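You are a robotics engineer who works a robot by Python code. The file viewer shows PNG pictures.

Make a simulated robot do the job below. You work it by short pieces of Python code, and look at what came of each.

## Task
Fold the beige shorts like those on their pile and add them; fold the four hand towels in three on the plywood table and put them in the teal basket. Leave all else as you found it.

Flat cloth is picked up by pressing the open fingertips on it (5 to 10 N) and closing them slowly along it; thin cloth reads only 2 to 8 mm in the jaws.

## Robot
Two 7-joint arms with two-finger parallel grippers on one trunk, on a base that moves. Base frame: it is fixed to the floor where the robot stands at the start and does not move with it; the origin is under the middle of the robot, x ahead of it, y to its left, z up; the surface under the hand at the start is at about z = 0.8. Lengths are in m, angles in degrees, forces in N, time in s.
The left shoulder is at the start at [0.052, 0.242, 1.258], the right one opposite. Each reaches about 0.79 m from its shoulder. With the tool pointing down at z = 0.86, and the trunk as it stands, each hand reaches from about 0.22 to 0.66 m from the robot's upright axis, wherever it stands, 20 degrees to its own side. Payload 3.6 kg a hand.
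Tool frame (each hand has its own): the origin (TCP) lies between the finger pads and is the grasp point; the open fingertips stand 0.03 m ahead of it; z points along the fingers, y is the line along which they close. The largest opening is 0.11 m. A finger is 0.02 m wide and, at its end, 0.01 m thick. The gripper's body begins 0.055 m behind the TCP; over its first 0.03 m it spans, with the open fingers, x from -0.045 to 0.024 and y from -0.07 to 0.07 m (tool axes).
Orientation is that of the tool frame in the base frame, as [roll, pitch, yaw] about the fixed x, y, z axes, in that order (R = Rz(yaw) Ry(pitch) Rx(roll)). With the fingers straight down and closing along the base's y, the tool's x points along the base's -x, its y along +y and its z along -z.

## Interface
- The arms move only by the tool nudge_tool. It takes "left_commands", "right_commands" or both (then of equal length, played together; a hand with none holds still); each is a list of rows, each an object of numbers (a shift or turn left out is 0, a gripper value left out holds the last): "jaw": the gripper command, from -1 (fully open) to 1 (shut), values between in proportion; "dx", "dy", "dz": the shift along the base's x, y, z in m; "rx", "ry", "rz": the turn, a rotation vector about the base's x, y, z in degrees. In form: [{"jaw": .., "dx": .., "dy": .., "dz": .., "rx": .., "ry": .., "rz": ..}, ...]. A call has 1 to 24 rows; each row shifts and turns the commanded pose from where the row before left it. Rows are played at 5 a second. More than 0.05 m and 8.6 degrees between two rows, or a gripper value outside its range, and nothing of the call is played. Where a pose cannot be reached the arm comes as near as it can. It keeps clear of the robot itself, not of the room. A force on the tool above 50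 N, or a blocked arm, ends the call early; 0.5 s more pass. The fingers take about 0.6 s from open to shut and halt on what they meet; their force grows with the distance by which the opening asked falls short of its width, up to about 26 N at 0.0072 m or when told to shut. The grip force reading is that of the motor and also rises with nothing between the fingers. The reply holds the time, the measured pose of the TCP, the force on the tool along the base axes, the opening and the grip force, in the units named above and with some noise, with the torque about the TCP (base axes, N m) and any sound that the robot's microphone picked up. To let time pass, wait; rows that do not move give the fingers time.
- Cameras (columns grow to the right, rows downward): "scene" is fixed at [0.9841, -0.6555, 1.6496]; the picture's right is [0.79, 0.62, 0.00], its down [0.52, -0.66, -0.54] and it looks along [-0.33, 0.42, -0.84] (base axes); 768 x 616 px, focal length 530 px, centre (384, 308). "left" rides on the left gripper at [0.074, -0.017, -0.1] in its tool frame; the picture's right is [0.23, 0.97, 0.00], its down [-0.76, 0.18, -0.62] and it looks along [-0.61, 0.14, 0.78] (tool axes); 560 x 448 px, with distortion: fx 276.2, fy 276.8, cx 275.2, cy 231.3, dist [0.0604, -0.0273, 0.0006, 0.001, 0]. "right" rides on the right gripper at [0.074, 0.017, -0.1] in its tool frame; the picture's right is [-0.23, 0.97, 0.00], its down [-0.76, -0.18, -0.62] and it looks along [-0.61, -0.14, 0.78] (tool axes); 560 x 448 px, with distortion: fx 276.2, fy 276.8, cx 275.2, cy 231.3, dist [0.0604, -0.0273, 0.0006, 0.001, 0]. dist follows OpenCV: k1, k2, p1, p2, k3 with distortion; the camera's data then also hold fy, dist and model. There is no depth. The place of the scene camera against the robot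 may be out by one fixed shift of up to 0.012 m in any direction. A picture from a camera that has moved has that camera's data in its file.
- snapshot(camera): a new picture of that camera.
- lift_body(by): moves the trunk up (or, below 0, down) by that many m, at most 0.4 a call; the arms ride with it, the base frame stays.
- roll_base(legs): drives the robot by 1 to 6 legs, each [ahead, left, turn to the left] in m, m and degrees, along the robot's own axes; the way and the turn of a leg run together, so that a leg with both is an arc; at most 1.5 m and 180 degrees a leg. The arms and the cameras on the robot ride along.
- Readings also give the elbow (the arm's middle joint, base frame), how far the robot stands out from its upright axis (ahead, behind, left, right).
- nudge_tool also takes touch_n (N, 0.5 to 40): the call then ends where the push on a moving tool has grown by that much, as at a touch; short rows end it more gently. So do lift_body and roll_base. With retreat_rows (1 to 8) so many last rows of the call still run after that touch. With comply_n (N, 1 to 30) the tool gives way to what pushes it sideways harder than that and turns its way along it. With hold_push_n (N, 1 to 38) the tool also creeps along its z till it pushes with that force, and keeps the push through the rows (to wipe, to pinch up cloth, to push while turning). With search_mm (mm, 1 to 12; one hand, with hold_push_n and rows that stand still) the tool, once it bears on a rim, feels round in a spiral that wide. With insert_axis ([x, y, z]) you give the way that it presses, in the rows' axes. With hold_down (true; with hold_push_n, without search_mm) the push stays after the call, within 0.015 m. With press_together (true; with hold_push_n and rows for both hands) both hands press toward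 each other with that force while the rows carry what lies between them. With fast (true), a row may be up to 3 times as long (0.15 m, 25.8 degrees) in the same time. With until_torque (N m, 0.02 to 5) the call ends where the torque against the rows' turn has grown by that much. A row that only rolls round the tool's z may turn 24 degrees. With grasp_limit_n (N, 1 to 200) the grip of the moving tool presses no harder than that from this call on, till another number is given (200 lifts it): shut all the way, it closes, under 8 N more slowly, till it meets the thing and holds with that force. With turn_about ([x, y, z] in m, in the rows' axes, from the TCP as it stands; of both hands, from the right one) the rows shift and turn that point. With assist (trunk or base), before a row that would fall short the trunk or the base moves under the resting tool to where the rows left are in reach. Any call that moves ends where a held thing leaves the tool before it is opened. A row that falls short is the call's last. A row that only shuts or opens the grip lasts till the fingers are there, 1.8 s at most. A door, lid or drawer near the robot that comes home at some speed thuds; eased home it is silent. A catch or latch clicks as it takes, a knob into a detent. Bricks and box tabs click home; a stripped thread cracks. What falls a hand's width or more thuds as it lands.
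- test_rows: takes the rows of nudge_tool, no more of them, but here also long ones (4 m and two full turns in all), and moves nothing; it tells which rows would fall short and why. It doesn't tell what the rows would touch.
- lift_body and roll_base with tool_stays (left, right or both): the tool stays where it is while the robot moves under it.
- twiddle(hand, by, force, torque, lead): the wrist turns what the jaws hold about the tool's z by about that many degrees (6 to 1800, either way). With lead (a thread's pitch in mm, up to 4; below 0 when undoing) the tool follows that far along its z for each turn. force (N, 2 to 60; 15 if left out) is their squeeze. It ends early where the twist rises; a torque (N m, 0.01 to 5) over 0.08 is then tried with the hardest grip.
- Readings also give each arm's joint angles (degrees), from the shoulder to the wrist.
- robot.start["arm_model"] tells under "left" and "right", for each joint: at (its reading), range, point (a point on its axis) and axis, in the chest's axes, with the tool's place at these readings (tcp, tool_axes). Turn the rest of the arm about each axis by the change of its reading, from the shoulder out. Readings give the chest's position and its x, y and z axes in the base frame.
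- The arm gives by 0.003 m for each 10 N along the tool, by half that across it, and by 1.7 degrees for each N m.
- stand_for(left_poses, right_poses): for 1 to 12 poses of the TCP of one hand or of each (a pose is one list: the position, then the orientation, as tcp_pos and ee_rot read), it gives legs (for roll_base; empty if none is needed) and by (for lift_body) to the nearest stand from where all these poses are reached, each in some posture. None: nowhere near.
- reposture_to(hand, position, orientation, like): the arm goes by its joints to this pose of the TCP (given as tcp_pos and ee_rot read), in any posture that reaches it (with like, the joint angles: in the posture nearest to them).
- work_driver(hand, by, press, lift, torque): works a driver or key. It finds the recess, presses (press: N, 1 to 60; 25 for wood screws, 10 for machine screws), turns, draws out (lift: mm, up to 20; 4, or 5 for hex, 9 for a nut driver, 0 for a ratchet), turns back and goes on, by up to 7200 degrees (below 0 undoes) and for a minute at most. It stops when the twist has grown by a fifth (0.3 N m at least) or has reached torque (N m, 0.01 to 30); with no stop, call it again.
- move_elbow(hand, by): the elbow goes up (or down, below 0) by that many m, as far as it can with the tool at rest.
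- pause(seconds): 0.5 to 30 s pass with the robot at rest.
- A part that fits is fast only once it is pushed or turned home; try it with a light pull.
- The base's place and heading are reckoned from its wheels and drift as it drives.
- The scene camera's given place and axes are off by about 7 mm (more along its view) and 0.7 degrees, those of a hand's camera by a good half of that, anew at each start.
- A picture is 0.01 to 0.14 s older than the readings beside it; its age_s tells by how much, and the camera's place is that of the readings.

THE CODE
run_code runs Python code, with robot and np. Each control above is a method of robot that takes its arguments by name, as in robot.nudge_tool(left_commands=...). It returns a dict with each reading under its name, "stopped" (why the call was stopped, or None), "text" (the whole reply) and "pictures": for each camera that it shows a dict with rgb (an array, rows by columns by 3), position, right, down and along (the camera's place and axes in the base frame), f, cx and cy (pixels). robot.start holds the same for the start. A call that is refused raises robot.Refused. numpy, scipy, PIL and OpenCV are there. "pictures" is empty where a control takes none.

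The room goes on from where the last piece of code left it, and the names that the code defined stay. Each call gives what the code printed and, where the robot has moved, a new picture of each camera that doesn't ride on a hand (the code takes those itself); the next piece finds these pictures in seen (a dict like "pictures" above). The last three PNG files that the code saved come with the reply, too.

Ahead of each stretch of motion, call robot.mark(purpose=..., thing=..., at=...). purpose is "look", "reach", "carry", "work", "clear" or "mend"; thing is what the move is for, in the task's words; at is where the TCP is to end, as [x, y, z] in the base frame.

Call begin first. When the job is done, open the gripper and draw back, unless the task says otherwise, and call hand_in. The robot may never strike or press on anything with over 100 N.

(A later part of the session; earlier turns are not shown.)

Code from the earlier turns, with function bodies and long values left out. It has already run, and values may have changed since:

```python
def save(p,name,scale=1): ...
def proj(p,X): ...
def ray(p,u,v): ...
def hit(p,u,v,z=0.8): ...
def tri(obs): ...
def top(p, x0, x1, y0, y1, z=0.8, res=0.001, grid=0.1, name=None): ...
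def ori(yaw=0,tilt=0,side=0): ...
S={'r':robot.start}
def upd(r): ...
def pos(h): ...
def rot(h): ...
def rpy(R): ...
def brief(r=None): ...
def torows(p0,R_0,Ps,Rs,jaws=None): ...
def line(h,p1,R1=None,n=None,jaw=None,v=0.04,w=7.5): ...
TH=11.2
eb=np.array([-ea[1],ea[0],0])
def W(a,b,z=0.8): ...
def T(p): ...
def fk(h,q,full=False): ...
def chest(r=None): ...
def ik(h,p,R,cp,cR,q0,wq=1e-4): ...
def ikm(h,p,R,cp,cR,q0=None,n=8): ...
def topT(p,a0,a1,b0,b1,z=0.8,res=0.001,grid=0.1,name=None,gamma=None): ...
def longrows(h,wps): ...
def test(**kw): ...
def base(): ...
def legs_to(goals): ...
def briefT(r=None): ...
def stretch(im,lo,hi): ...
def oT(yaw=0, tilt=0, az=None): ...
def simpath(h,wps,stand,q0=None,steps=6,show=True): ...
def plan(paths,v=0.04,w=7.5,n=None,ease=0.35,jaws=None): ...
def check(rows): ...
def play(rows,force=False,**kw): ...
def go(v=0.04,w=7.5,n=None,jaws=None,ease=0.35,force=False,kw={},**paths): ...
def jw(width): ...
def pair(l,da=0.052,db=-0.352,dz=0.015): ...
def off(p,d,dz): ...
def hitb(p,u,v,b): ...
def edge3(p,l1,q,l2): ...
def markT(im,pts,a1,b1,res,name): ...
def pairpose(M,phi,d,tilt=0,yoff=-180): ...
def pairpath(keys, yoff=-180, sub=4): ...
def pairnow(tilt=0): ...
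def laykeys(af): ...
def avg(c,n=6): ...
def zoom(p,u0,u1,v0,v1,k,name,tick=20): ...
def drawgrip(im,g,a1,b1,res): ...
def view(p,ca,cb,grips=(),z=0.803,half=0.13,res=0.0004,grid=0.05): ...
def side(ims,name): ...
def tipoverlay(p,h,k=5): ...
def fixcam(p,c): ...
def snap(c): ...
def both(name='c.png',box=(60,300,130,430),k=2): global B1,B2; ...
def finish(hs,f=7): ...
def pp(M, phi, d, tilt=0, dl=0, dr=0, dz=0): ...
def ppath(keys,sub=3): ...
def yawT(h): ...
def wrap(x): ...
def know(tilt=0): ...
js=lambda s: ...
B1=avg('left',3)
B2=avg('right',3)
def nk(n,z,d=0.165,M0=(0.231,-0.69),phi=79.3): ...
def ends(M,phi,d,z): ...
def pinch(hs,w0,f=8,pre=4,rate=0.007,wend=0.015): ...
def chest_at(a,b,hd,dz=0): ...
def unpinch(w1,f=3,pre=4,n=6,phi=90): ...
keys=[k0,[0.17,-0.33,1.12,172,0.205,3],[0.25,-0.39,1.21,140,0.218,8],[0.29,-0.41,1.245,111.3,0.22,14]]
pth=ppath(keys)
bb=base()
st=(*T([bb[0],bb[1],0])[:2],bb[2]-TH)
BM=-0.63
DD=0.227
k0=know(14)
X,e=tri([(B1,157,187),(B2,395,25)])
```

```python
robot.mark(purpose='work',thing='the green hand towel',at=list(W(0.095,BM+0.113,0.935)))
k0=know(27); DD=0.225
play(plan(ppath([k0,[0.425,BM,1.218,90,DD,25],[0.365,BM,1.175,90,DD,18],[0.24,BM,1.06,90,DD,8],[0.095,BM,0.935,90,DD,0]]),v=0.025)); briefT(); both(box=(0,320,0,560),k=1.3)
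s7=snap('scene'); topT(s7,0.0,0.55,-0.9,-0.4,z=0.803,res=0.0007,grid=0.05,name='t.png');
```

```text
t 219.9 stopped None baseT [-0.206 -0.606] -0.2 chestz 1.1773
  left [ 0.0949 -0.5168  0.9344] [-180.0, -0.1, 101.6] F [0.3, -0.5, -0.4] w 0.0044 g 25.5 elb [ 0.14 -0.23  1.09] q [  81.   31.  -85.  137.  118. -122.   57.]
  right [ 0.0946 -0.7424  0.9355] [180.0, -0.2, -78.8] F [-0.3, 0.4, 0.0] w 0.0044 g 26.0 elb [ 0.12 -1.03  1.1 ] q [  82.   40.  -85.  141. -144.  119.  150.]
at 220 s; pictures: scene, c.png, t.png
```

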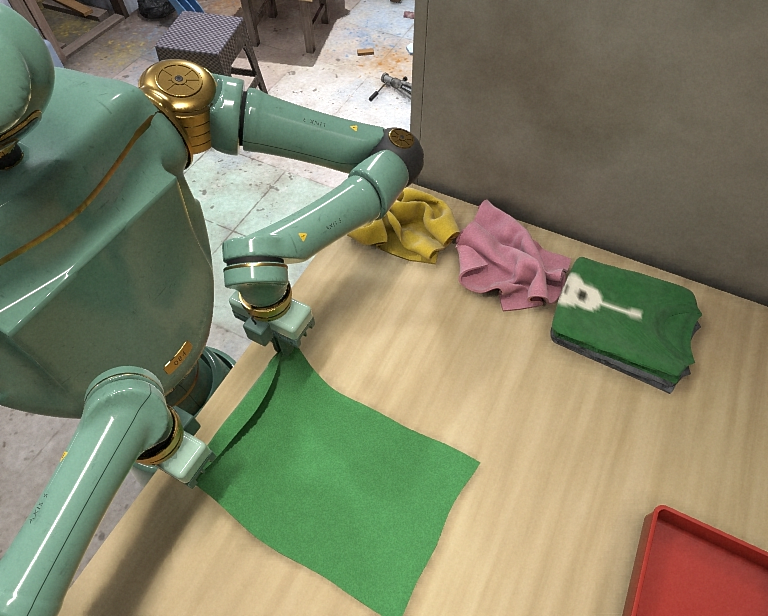

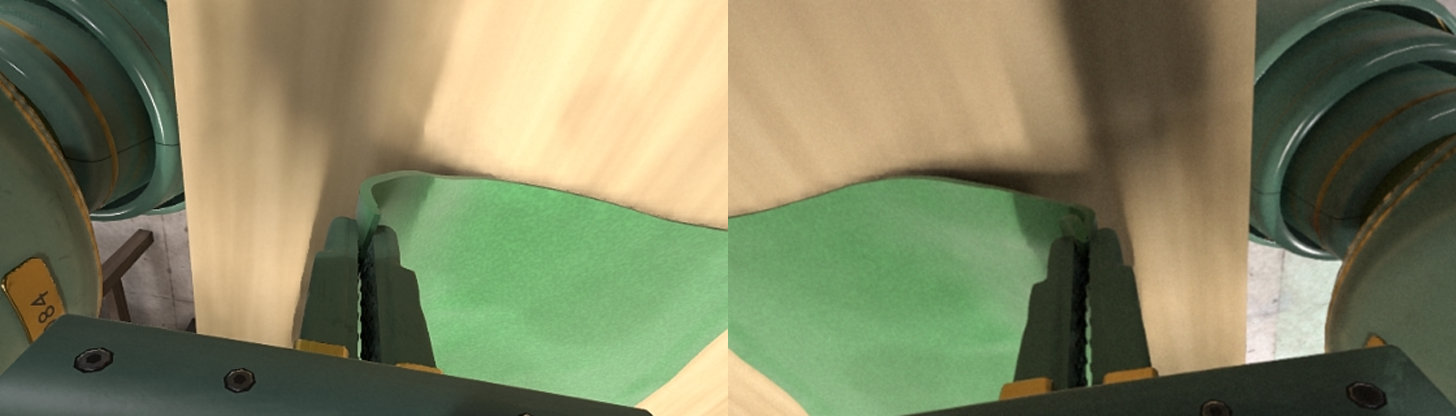

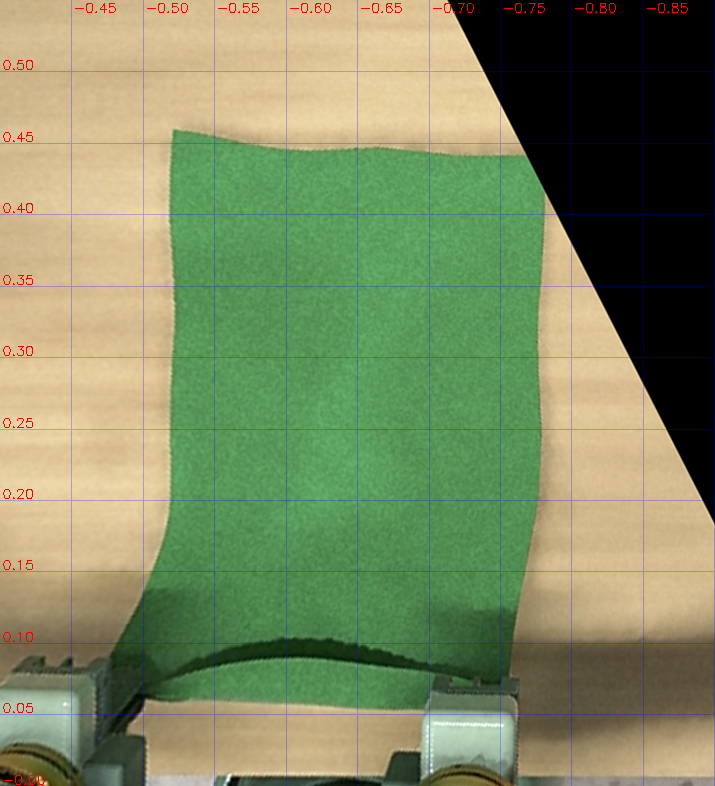

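```python
import inspect
briefT(S['r']) if 'r' in inspect.signature(briefT).parameters else briefT()
print(know())
P=avg('scene')
topT(P,-0.1,0.8,-1.0,0.15,name='top.png',res=0.0012)
both('c.png',box=(0,448,0,560),k=1)
```

```text
t 219.9 stopped None baseT [-0.206 -0.606] -0.2 chestz 1.1773
  left [ 0.0949 -0.5168  0.9344] [-180.0, -0.1, 101.6] F [0.3, -0.5, -0.4] w 0.0044 g 25.5 elb [ 0.14 -0.23  1.09] q [  81.   31.  -85.  137.  118. -122.   57.]
  right [ 0.0946 -0.7424  0.9355] [180.0, -0.2, -78.8] F [-0.3, 0.4, 0.0] w 0.0044 g 26.0 elb [ 0.12 -1.03  1.1 ] q [  82.   40.  -85.  141. -144.  119.  150.]
[np.float64(0.09476537393790627), np.float64(-0.6295972731853345), np.float64(0.93495), np.float64(89.91571023655038), np.float64(0.22563290983364997), 0, np.float64(0.48428976344962393), np.float64(0.08428976344964667), np.float64(-0.0010999999999999899)]
at 220 s; pictures: top.png, c.png
```

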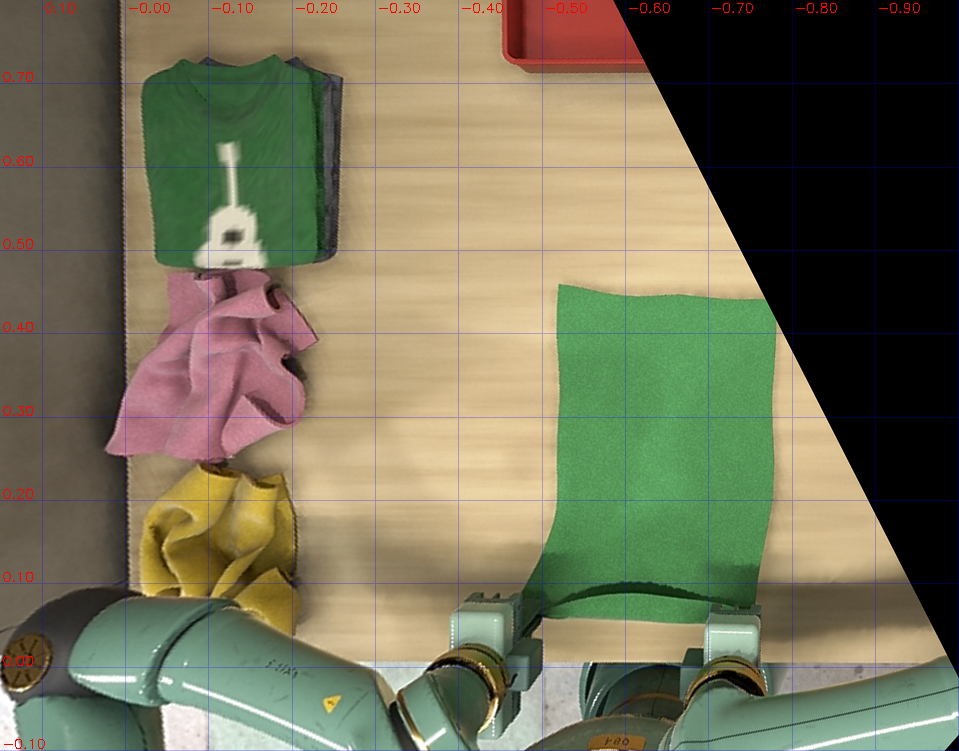

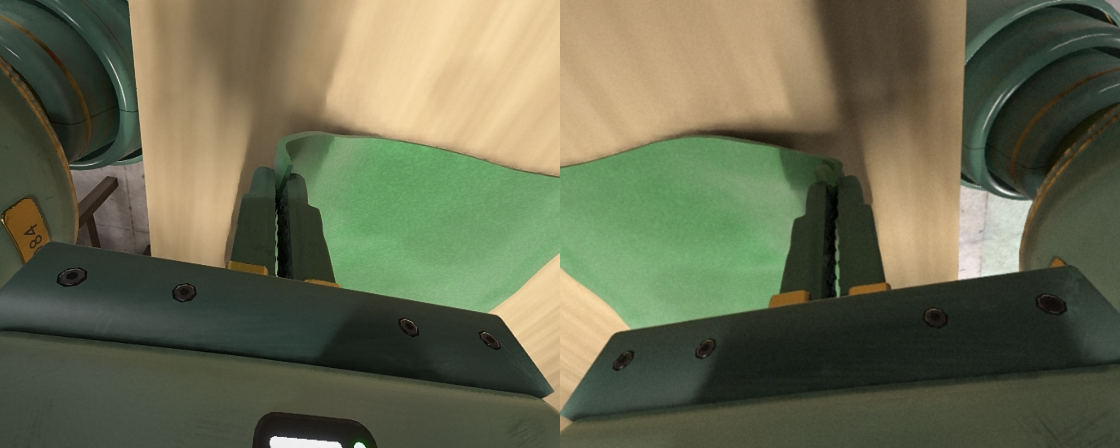

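```python
robot.mark(purpose='work',thing='green hand towel',at=[float(x) for x in W(0.252,-0.75,0.85)])
keys=[know(),[0.16,-0.634,0.915,90,0.225],[0.221,-0.638,0.884,90,0.225],[0.252,-0.638,0.850,90,0.225]]
r=go(v=0.025,**ppath(keys)); briefT()
P=avg('scene',4)
topT(P,0.0,0.55,-0.9,-0.35,name='top.png',res=0.0007)
both('c.png',box=(40,330,100,460),k=2)
```

```text
t 222.1 stopped None baseT [-0.206 -0.606] -0.2 chestz 1.1775
  left [ 0.253  -0.5247  0.8507] [-179.8, 0.1, 101.1] F [0.3, -0.3, -0.2] w 0.0044 g 25.9 elb [ 0.12 -0.27  1.03] q [  67.   24.  -74.   99.  102. -118.   18.]
  right [ 0.252  -0.7503  0.8502] [180.0, 0.3, -78.6] F [-0.6, 0.3, 0.2] w 0.0044 g 26.4 elb [ 0.12 -1.01  1.07] q [  77.   35.  -86.  104. -142.  103.  126.]
at 222 s; pictures: scene, top.png, c.png
```

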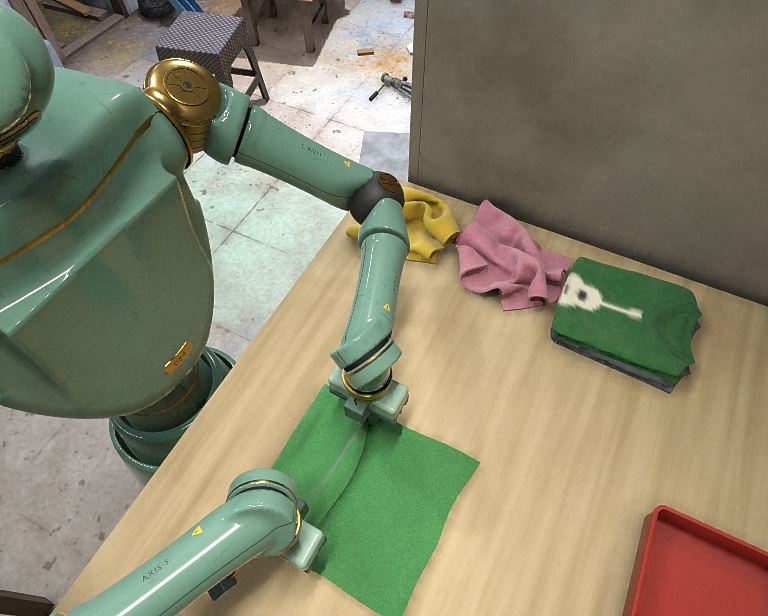

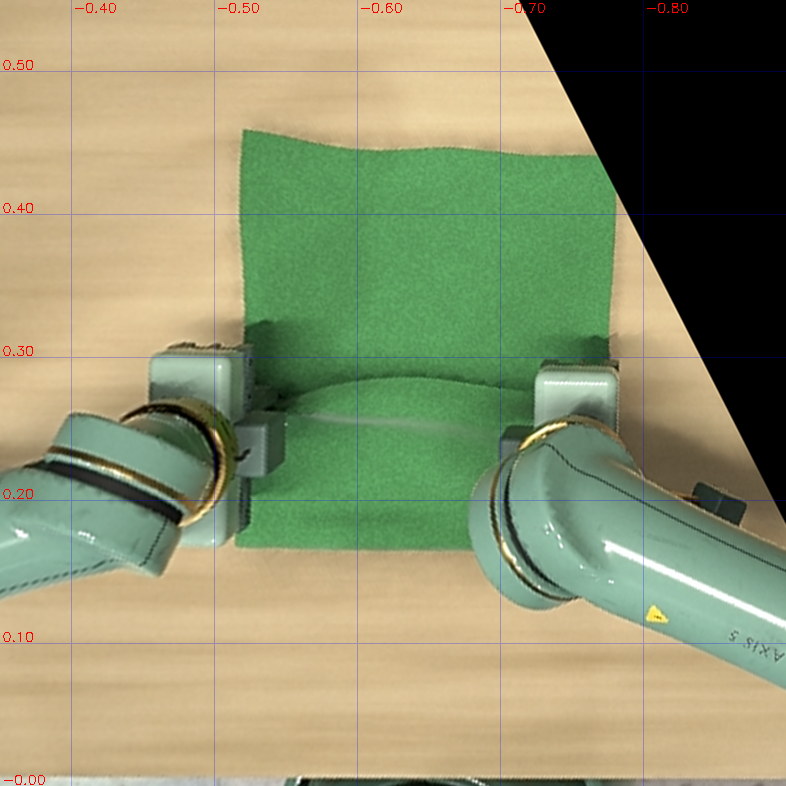

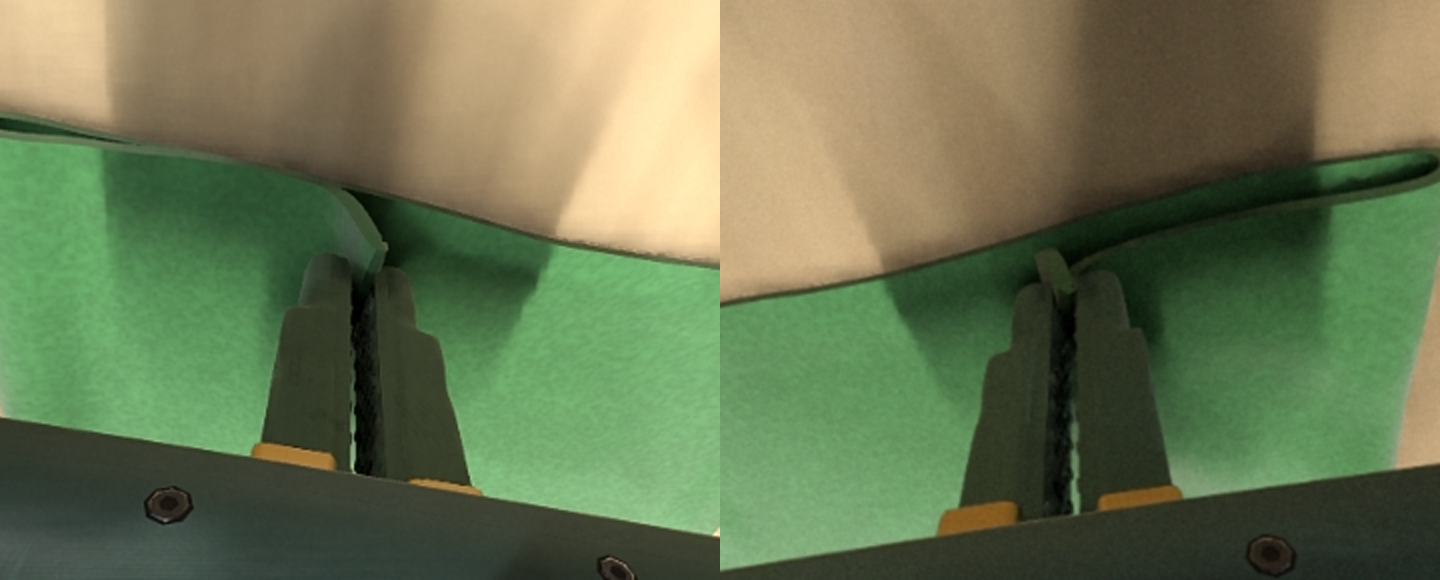

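```python
robot.mark(purpose='work',thing='green hand towel',at=[float(x) for x in W(0.268,-0.75,0.848)])
r=go(v=0.012,**ppath([know(),[0.268,-0.638,0.848,90,0.226]],sub=1))
robot.mark(purpose='clear',thing='green hand towel',at=[float(x) for x in W(0.283,-0.75,0.852)])
r=go(n=4,ease=0,jaws={h:(lambda x: jw(0.008+0.037*x)) for h in ('left','right')},**ppath([know(),[0.283,-0.638,0.851,90,0.226]],sub=1))
both('c.png',box=(40,330,100,460),k=2)
robot.mark(purpose='reach',thing='green hand towel',at=[float(x) for x in W(0.40,-0.748,0.875)])
r=go(v=0.03,left=[(W(0.31,-0.526,0.88),oT(-90)),(W(0.405,-0.528,0.875),oT(-90))],right=[(W(0.31,-0.75,0.88),oT(-270)),(W(0.395,-0.748,0.875),oT(-270))]); briefT()
P=avg('scene',4)
topT(P,0.0,0.55,-0.9,-0.35,name='top.png',res=0.0007)
B1=snap('left');B2=snap('right')
side([view(B1,0.36,-0.55,[(0.412,-0.528,-90,0.045)],half=0.16,res=0.0005),view(B2,0.36,-0.73,[(0.398,-0.748,-90,0.045)],half=0.16,res=0.0005)],'v.png')
```

```text
t 225.8 stopped None baseT [-0.206 -0.606] -0.2 chestz 1.1775
  left [ 0.4049 -0.5281  0.875 ] [179.9, 0.1, 101.1] F [0.4, -0.8, -0.2] w 0.0454 g 0.0 elb [ 0.16 -0.36  1.07] q [  78.    5.  -66.   50.   96. -112.  -14.]
  right [ 0.395  -0.7476  0.8756] [-179.9, 0.1, -78.7] F [-0.6, -0.3, -0.1] w 0.0446 g 0.0 elb [ 0.17 -0.92  1.1 ] q [  85.   18.  -85.   62. -133.  101.  102.]
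at 226 s; pictures: scene, c.png, top.png, v.png
```

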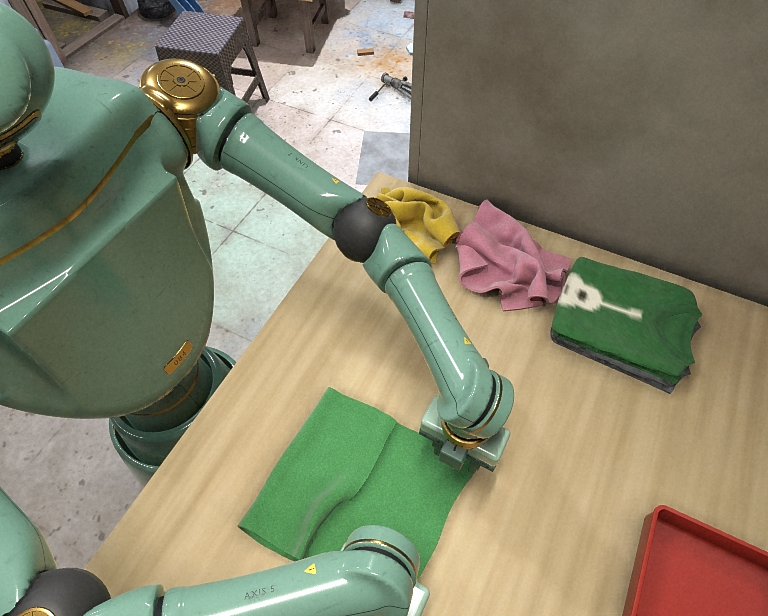

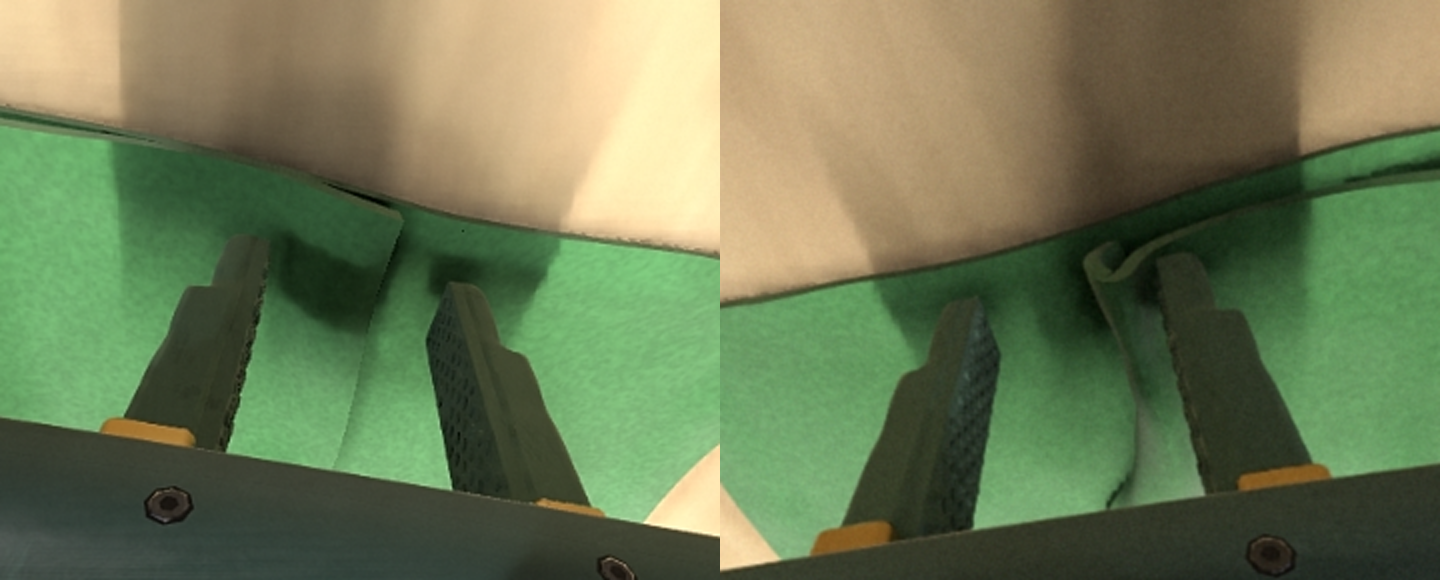

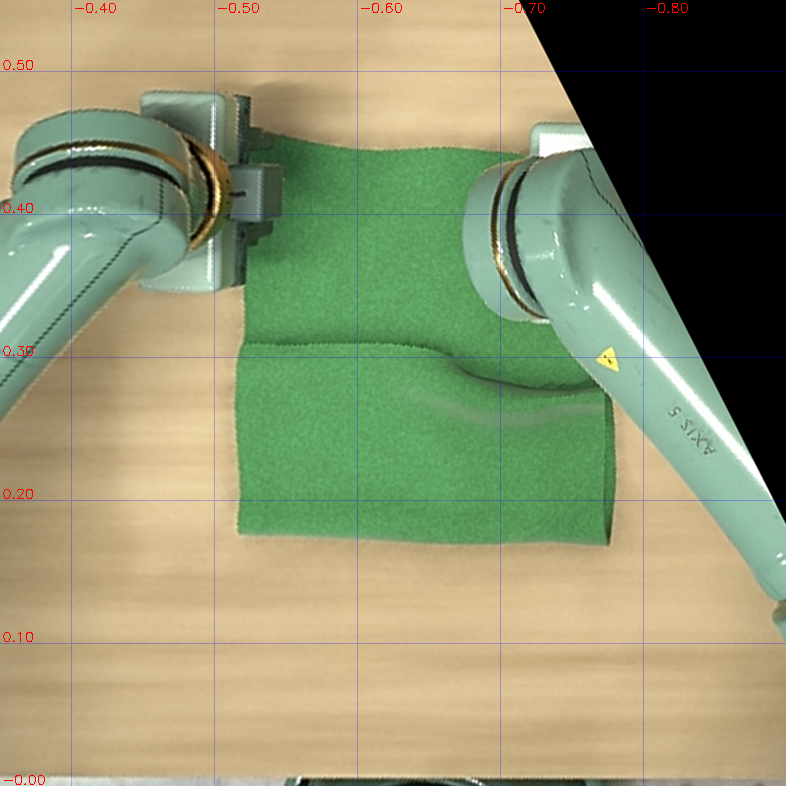

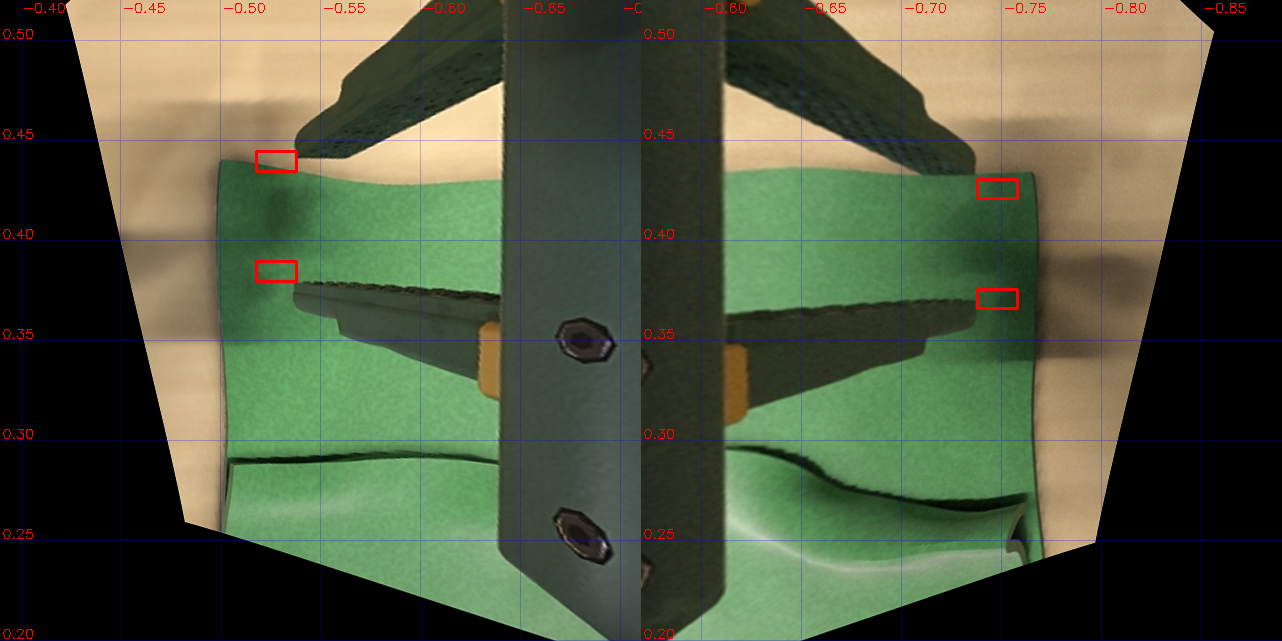

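```python
B2=avg('right',5)
save(B2,'r.png',1.5)
uv=proj(B2,W(0.26,-0.76,0.815)); print(uv)
u,v=int(uv[0]),int(uv[1])
zoom(B2,max(0,u-90),min(560,u+90),max(0,v-70),v+110,5,'z.png')
uv=proj(P,W(0.28,-0.75,0.815)); u,v=int(uv[0]),int(uv[1])
zoom(P,u-80,u+80,v-80,v+50,6,'z2.png')
```

```text
[528.27602847  93.70519972]
at 226 s; pictures: r.png, z.png, z2.png
```

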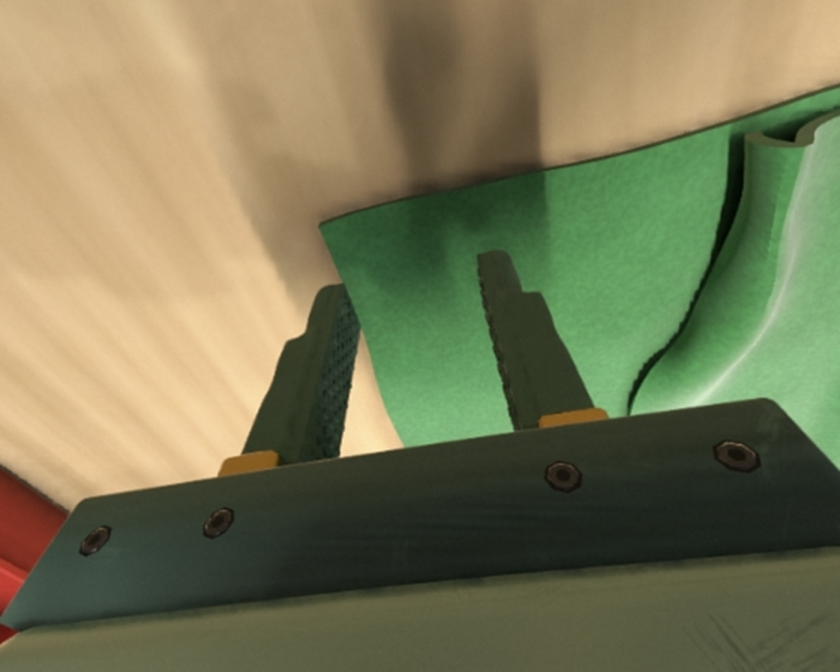

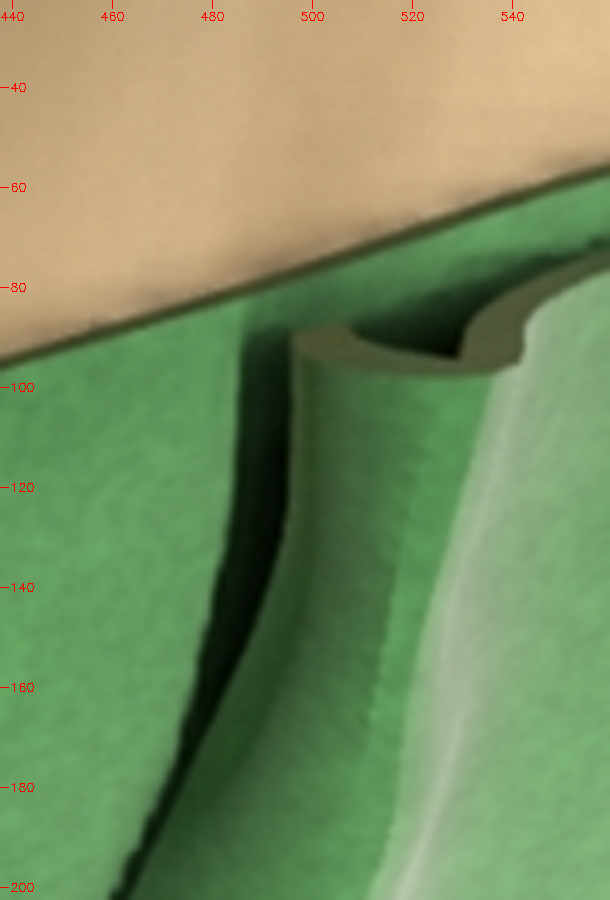

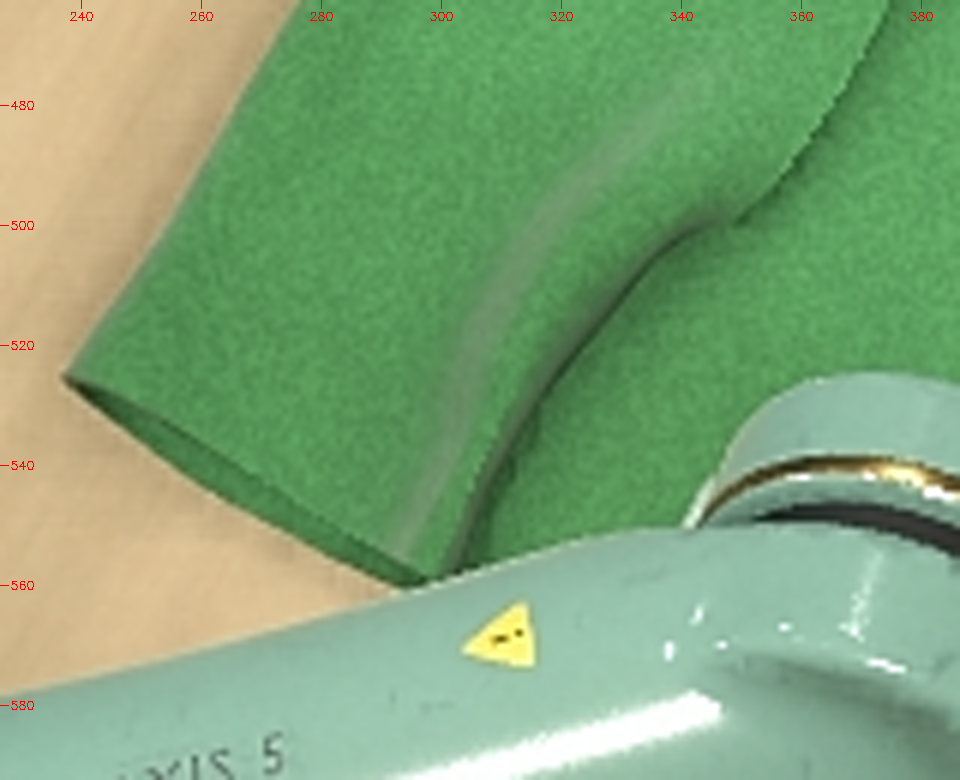

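```python
def hitb(p,u,v,b):
    d=ray(p,u,v); t=(b-T(p['position'])[1])/(d@eb); return T(p['position']+t*d)
for b in (-0.756,-0.76,-0.764):
    print(b,[hitb(B2,u,v,b)[[0,2]].round(3).tolist() for u,v in [(497,89),(503,94),(520,97),(535,96),(542,90),(545,83),(558,76)]])
print(T(hit(B2,497,89,0.808)),T(hit(B2,558,76,0.81)),T(hit(B2,490,80,0.802)),T(B2['position']))
print(T(hit(B2,487,92,0.804)))
```

```text
-0.756 [[0.259, 0.788], [0.261, 0.798], [0.258, 0.807], [0.253, 0.81], [0.245, 0.804], [0.238, 0.795], [0.227, 0.789]]
-0.76 [[0.266, 0.799], [0.268, 0.808], [0.265, 0.817], [0.26, 0.82], [0.253, 0.814], [0.246, 0.806], [0.236, 0.8]]
-0.764 [[0.272, 0.809], [0.274, 0.818], [0.272, 0.826], [0.267, 0.829], [0.261, 0.824], [0.254, 0.816], [0.245, 0.811]]
[ 0.27155699 -0.76349211  0.808     ] [ 0.244081   -0.76377146  0.81      ] [ 0.27249027 -0.76696788  0.802     ] [ 0.37834671 -0.82522423  0.97428839]
[ 0.27385868 -0.7616549   0.804     ]
at 226 s; pictures: none, as the robot has not moved
```

```python
robot.mark(purpose='mend',thing='green hand towel',at=[float(x) for x in W(0.243,-0.724,0.838)])
r=go(v=0.035,jaws={'right':lambda x: jw(0.045-0.015*min(1,2*x))},right=[(W(0.275,-0.728,0.872),oT(-270)),(W(0.245,-0.724,0.862),oT(-270))]); briefT()
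B2=avg('right',3)
zoom(B2,130,430,60,300,4,'z.png')
```

```text
t 227.3 stopped None baseT [-0.206 -0.606] -0.2 chestz 1.1775
  left [ 0.4049 -0.5281  0.8747] [179.8, 0.0, 101.2] F [0.7, -0.6, -0.4] w 0.0454 g 0.1 elb [ 0.16 -0.36  1.07] q [  78.    5.  -66.   50.   96. -112.  -14.]
  right [ 0.245  -0.7241  0.8618] [-179.7, 0.1, -78.8] F [-0.4, 0.1, 0.2] w 0.0296 g 0.0 elb [ 0.13 -0.99  1.08] q [  78.   32.  -87.  105. -142.  105.  130.]
at 227 s; pictures: scene, z.png
```

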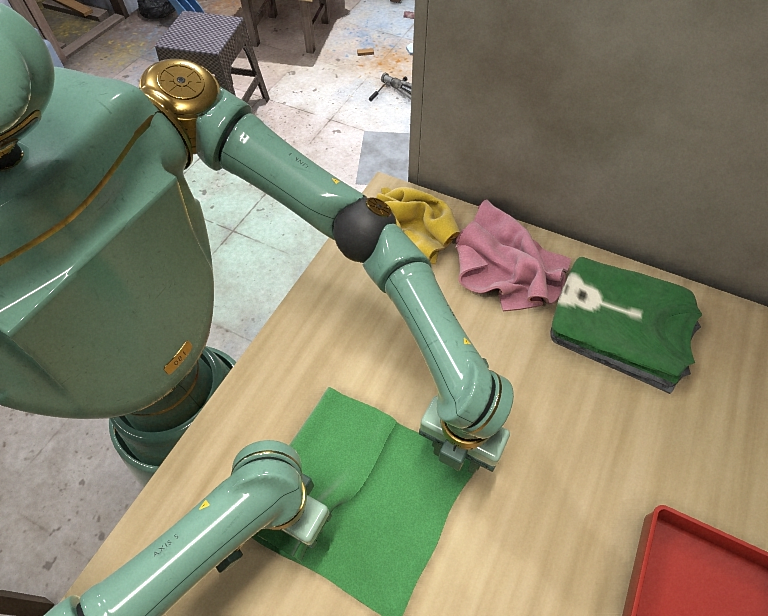

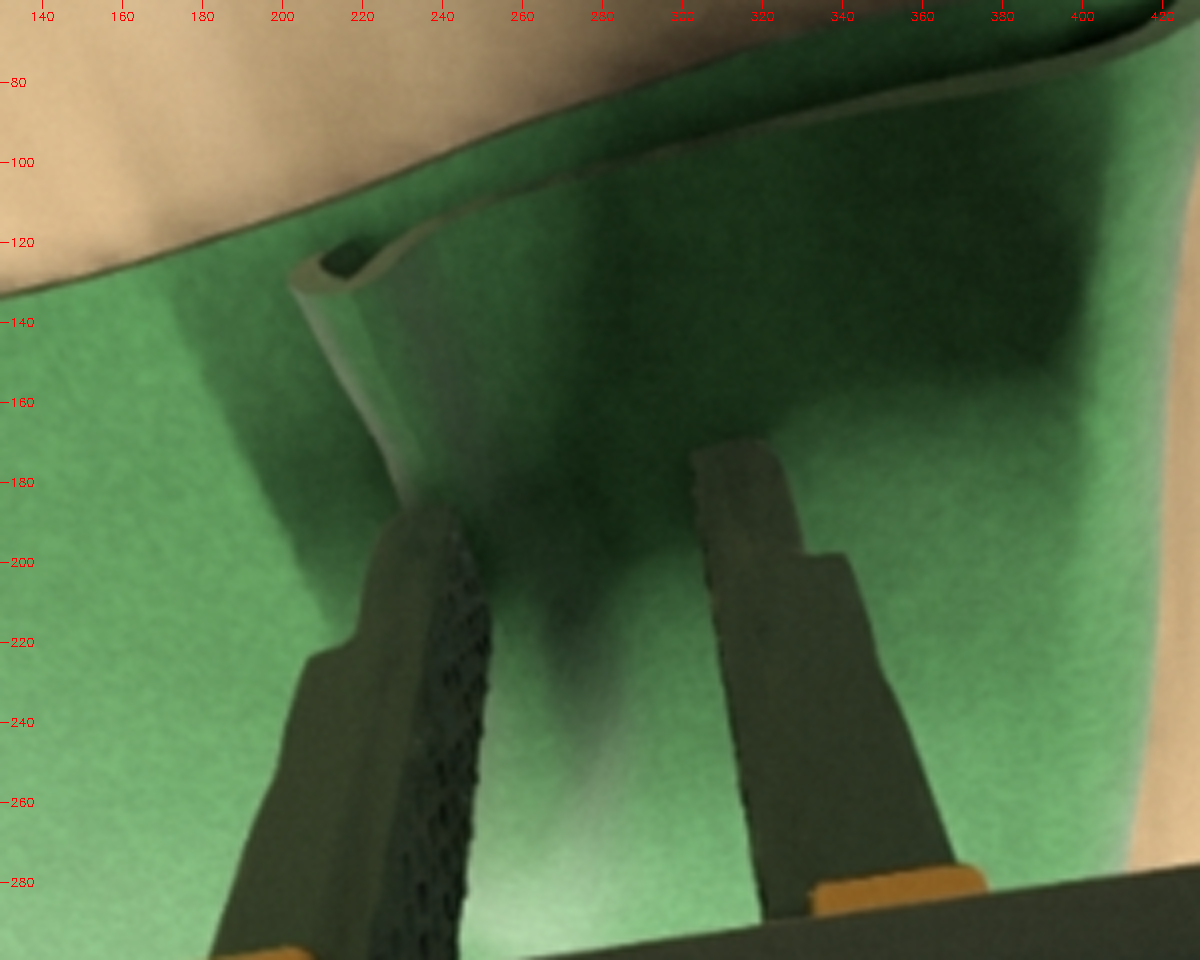

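```python
for b in (-0.76,-0.763,-0.766):
    print(b,[hitb(B2,u,v,b)[[0,2]].round(3).tolist() for u,v in [(219,121),(210,125),(204,130),(212,133),(222,126),(235,117),(280,101),(350,85)]])
for z in (0.82,0.826):
    print(z,[T(hit(B2,u,v,z))[:2].round(3).tolist() for u,v in [(204,132),(218,160),(231,184),(275,240),(270,280)]])
P=avg('scene',4)
uv=proj(P,W(0.28,-0.70,0.815)); u,v=int(uv[0]),int(uv[1])
zoom(P,u-70,u+70,v-70,v+50,7,'z2.png')
B1=avg('left',3); save(B1,'l.png',1.5)
```

```text
-0.76 [[0.271, 0.799], [0.276, 0.802], [0.278, 0.809], [0.272, 0.817], [0.267, 0.81], [0.262, 0.799], [0.236, 0.789], [0.197, 0.793]]
-0.763 [[0.268, 0.811], [0.272, 0.814], [0.274, 0.82], [0.268, 0.828], [0.265, 0.82], [0.259, 0.81], [0.235, 0.801], [0.199, 0.805]]
-0.766 [[0.265, 0.822], [0.269, 0.825], [0.271, 0.831], [0.265, 0.838], [0.262, 0.831], [0.257, 0.822], [0.235, 0.814], [0.202, 0.817]]
0.82 [[0.275, -0.762], [0.273, -0.747], [0.271, -0.731], [0.256, -0.685], [0.269, -0.647]]
0.826 [[0.273, -0.764], [0.271, -0.749], [0.269, -0.734], [0.255, -0.69], [0.267, -0.653]]
at 227 s; pictures: z2.png, l.png
```

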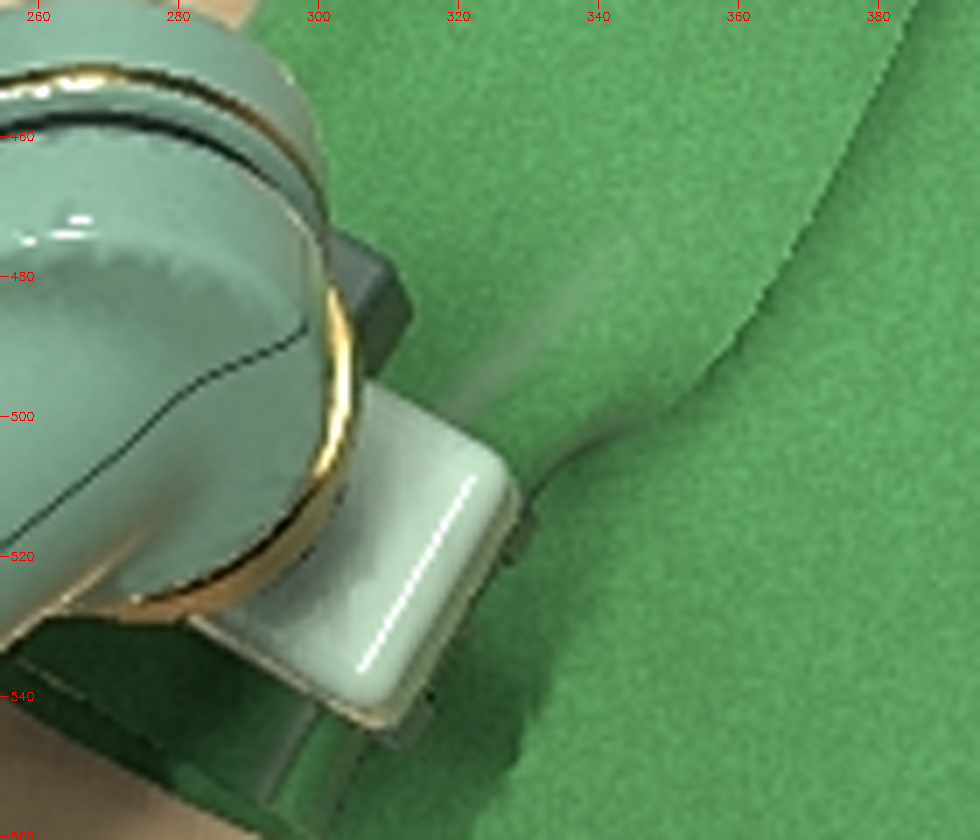

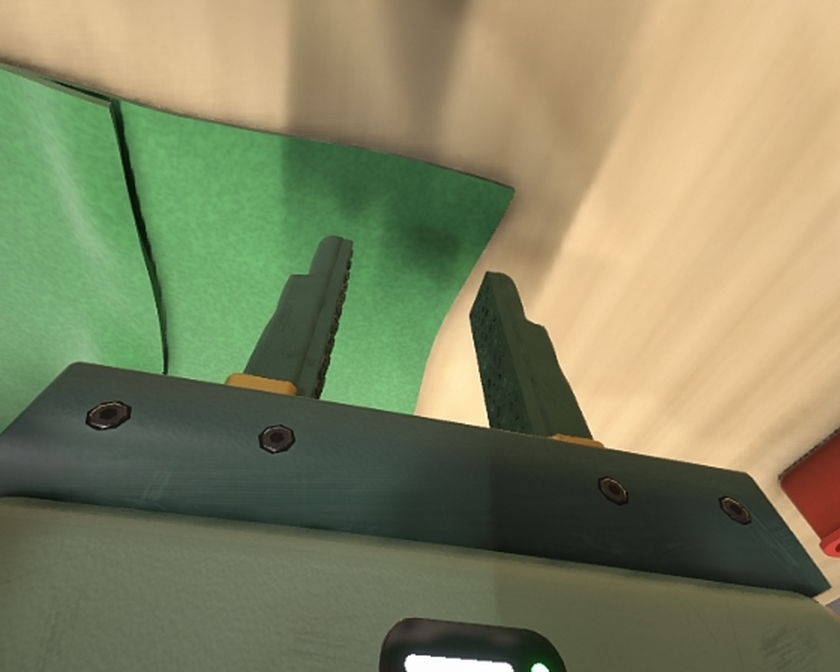

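```python
robot.mark(purpose='mend',thing='green hand towel',at=[float(x) for x in W(0.258,-0.70,0.838)])
r=go(v=0.012,right=[(W(0.245,-0.702,0.859),oT(-270)),(W(0.245,-0.698,0.841),oT(-270))]); briefT()
B2=avg('right',3)
zoom(B2,130,430,40,300,3,'z.png')
```

```text
t 228.5 stopped None baseT [-0.206 -0.606] -0.2 chestz 1.1775
  left [ 0.405  -0.5279  0.8746] [179.8, 0.0, 101.2] F [0.3, -0.6, -0.2] w 0.0454 g 0.0 elb [ 0.16 -0.36  1.07] q [  78.    5.  -66.   50.   96. -112.  -14.]
  right [ 0.2452 -0.6977  0.8408] [179.9, -0.2, -78.7] F [-0.1, 0.0, 1.0] w 0.0298 g 0.6 elb [ 0.14 -0.96  1.06] q [  76.   27.  -88.  100. -144.  104.  131.]
at 228 s; pictures: scene, z.png
```

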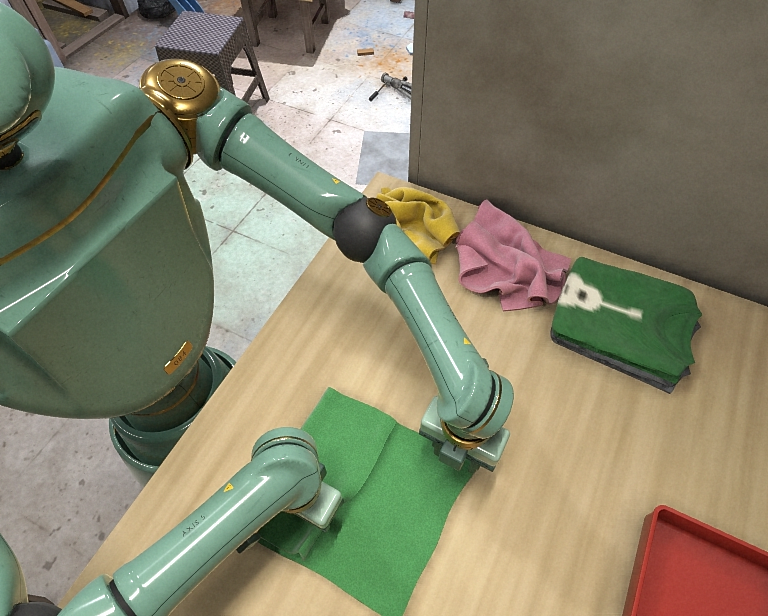

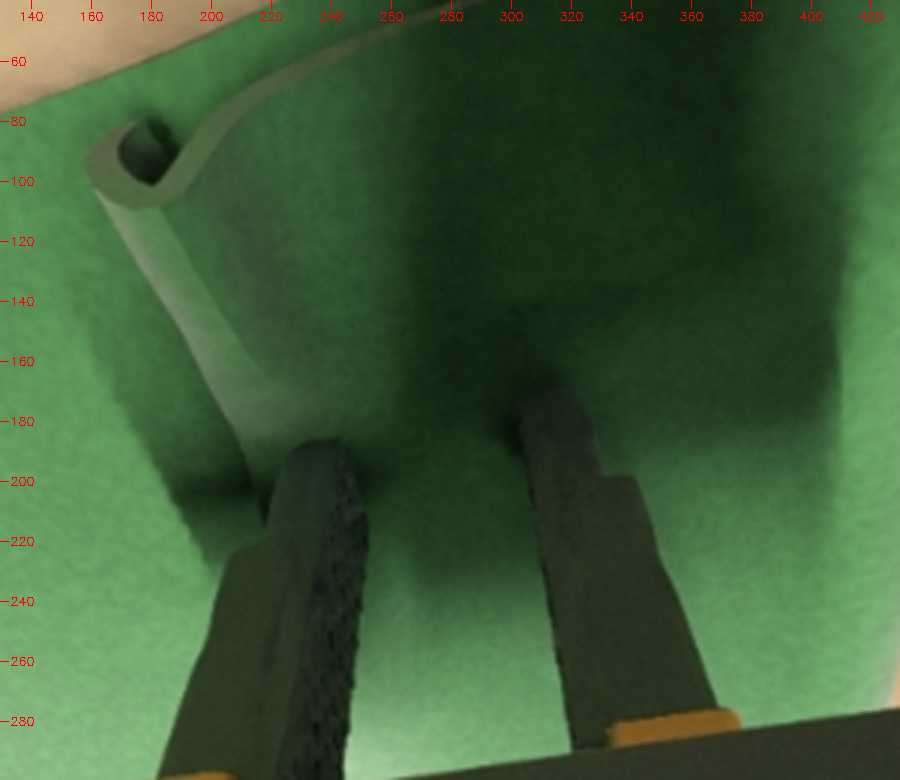

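```python
P=avg('scene',6)
uv=proj(P,W(0.28,-0.70,0.815)); u,v=int(uv[0]),int(uv[1])
zoom(P,u-70,u+70,v-70,v+60,7,'z2.png')
B2=avg('right',6); B=dict(B2); B['rgb']=(255*np.clip(B2['rgb']/160.,0,1)**0.6).astype(np.uint8)
zoom(B,130,430,40,320,3,'z.png')
topT(P,0.1,0.5,-0.85,-0.45,name='top.png',res=0.0005,grid=0.05)
```

```text
at 228 s; pictures: z2.png, z.png, top.png
```

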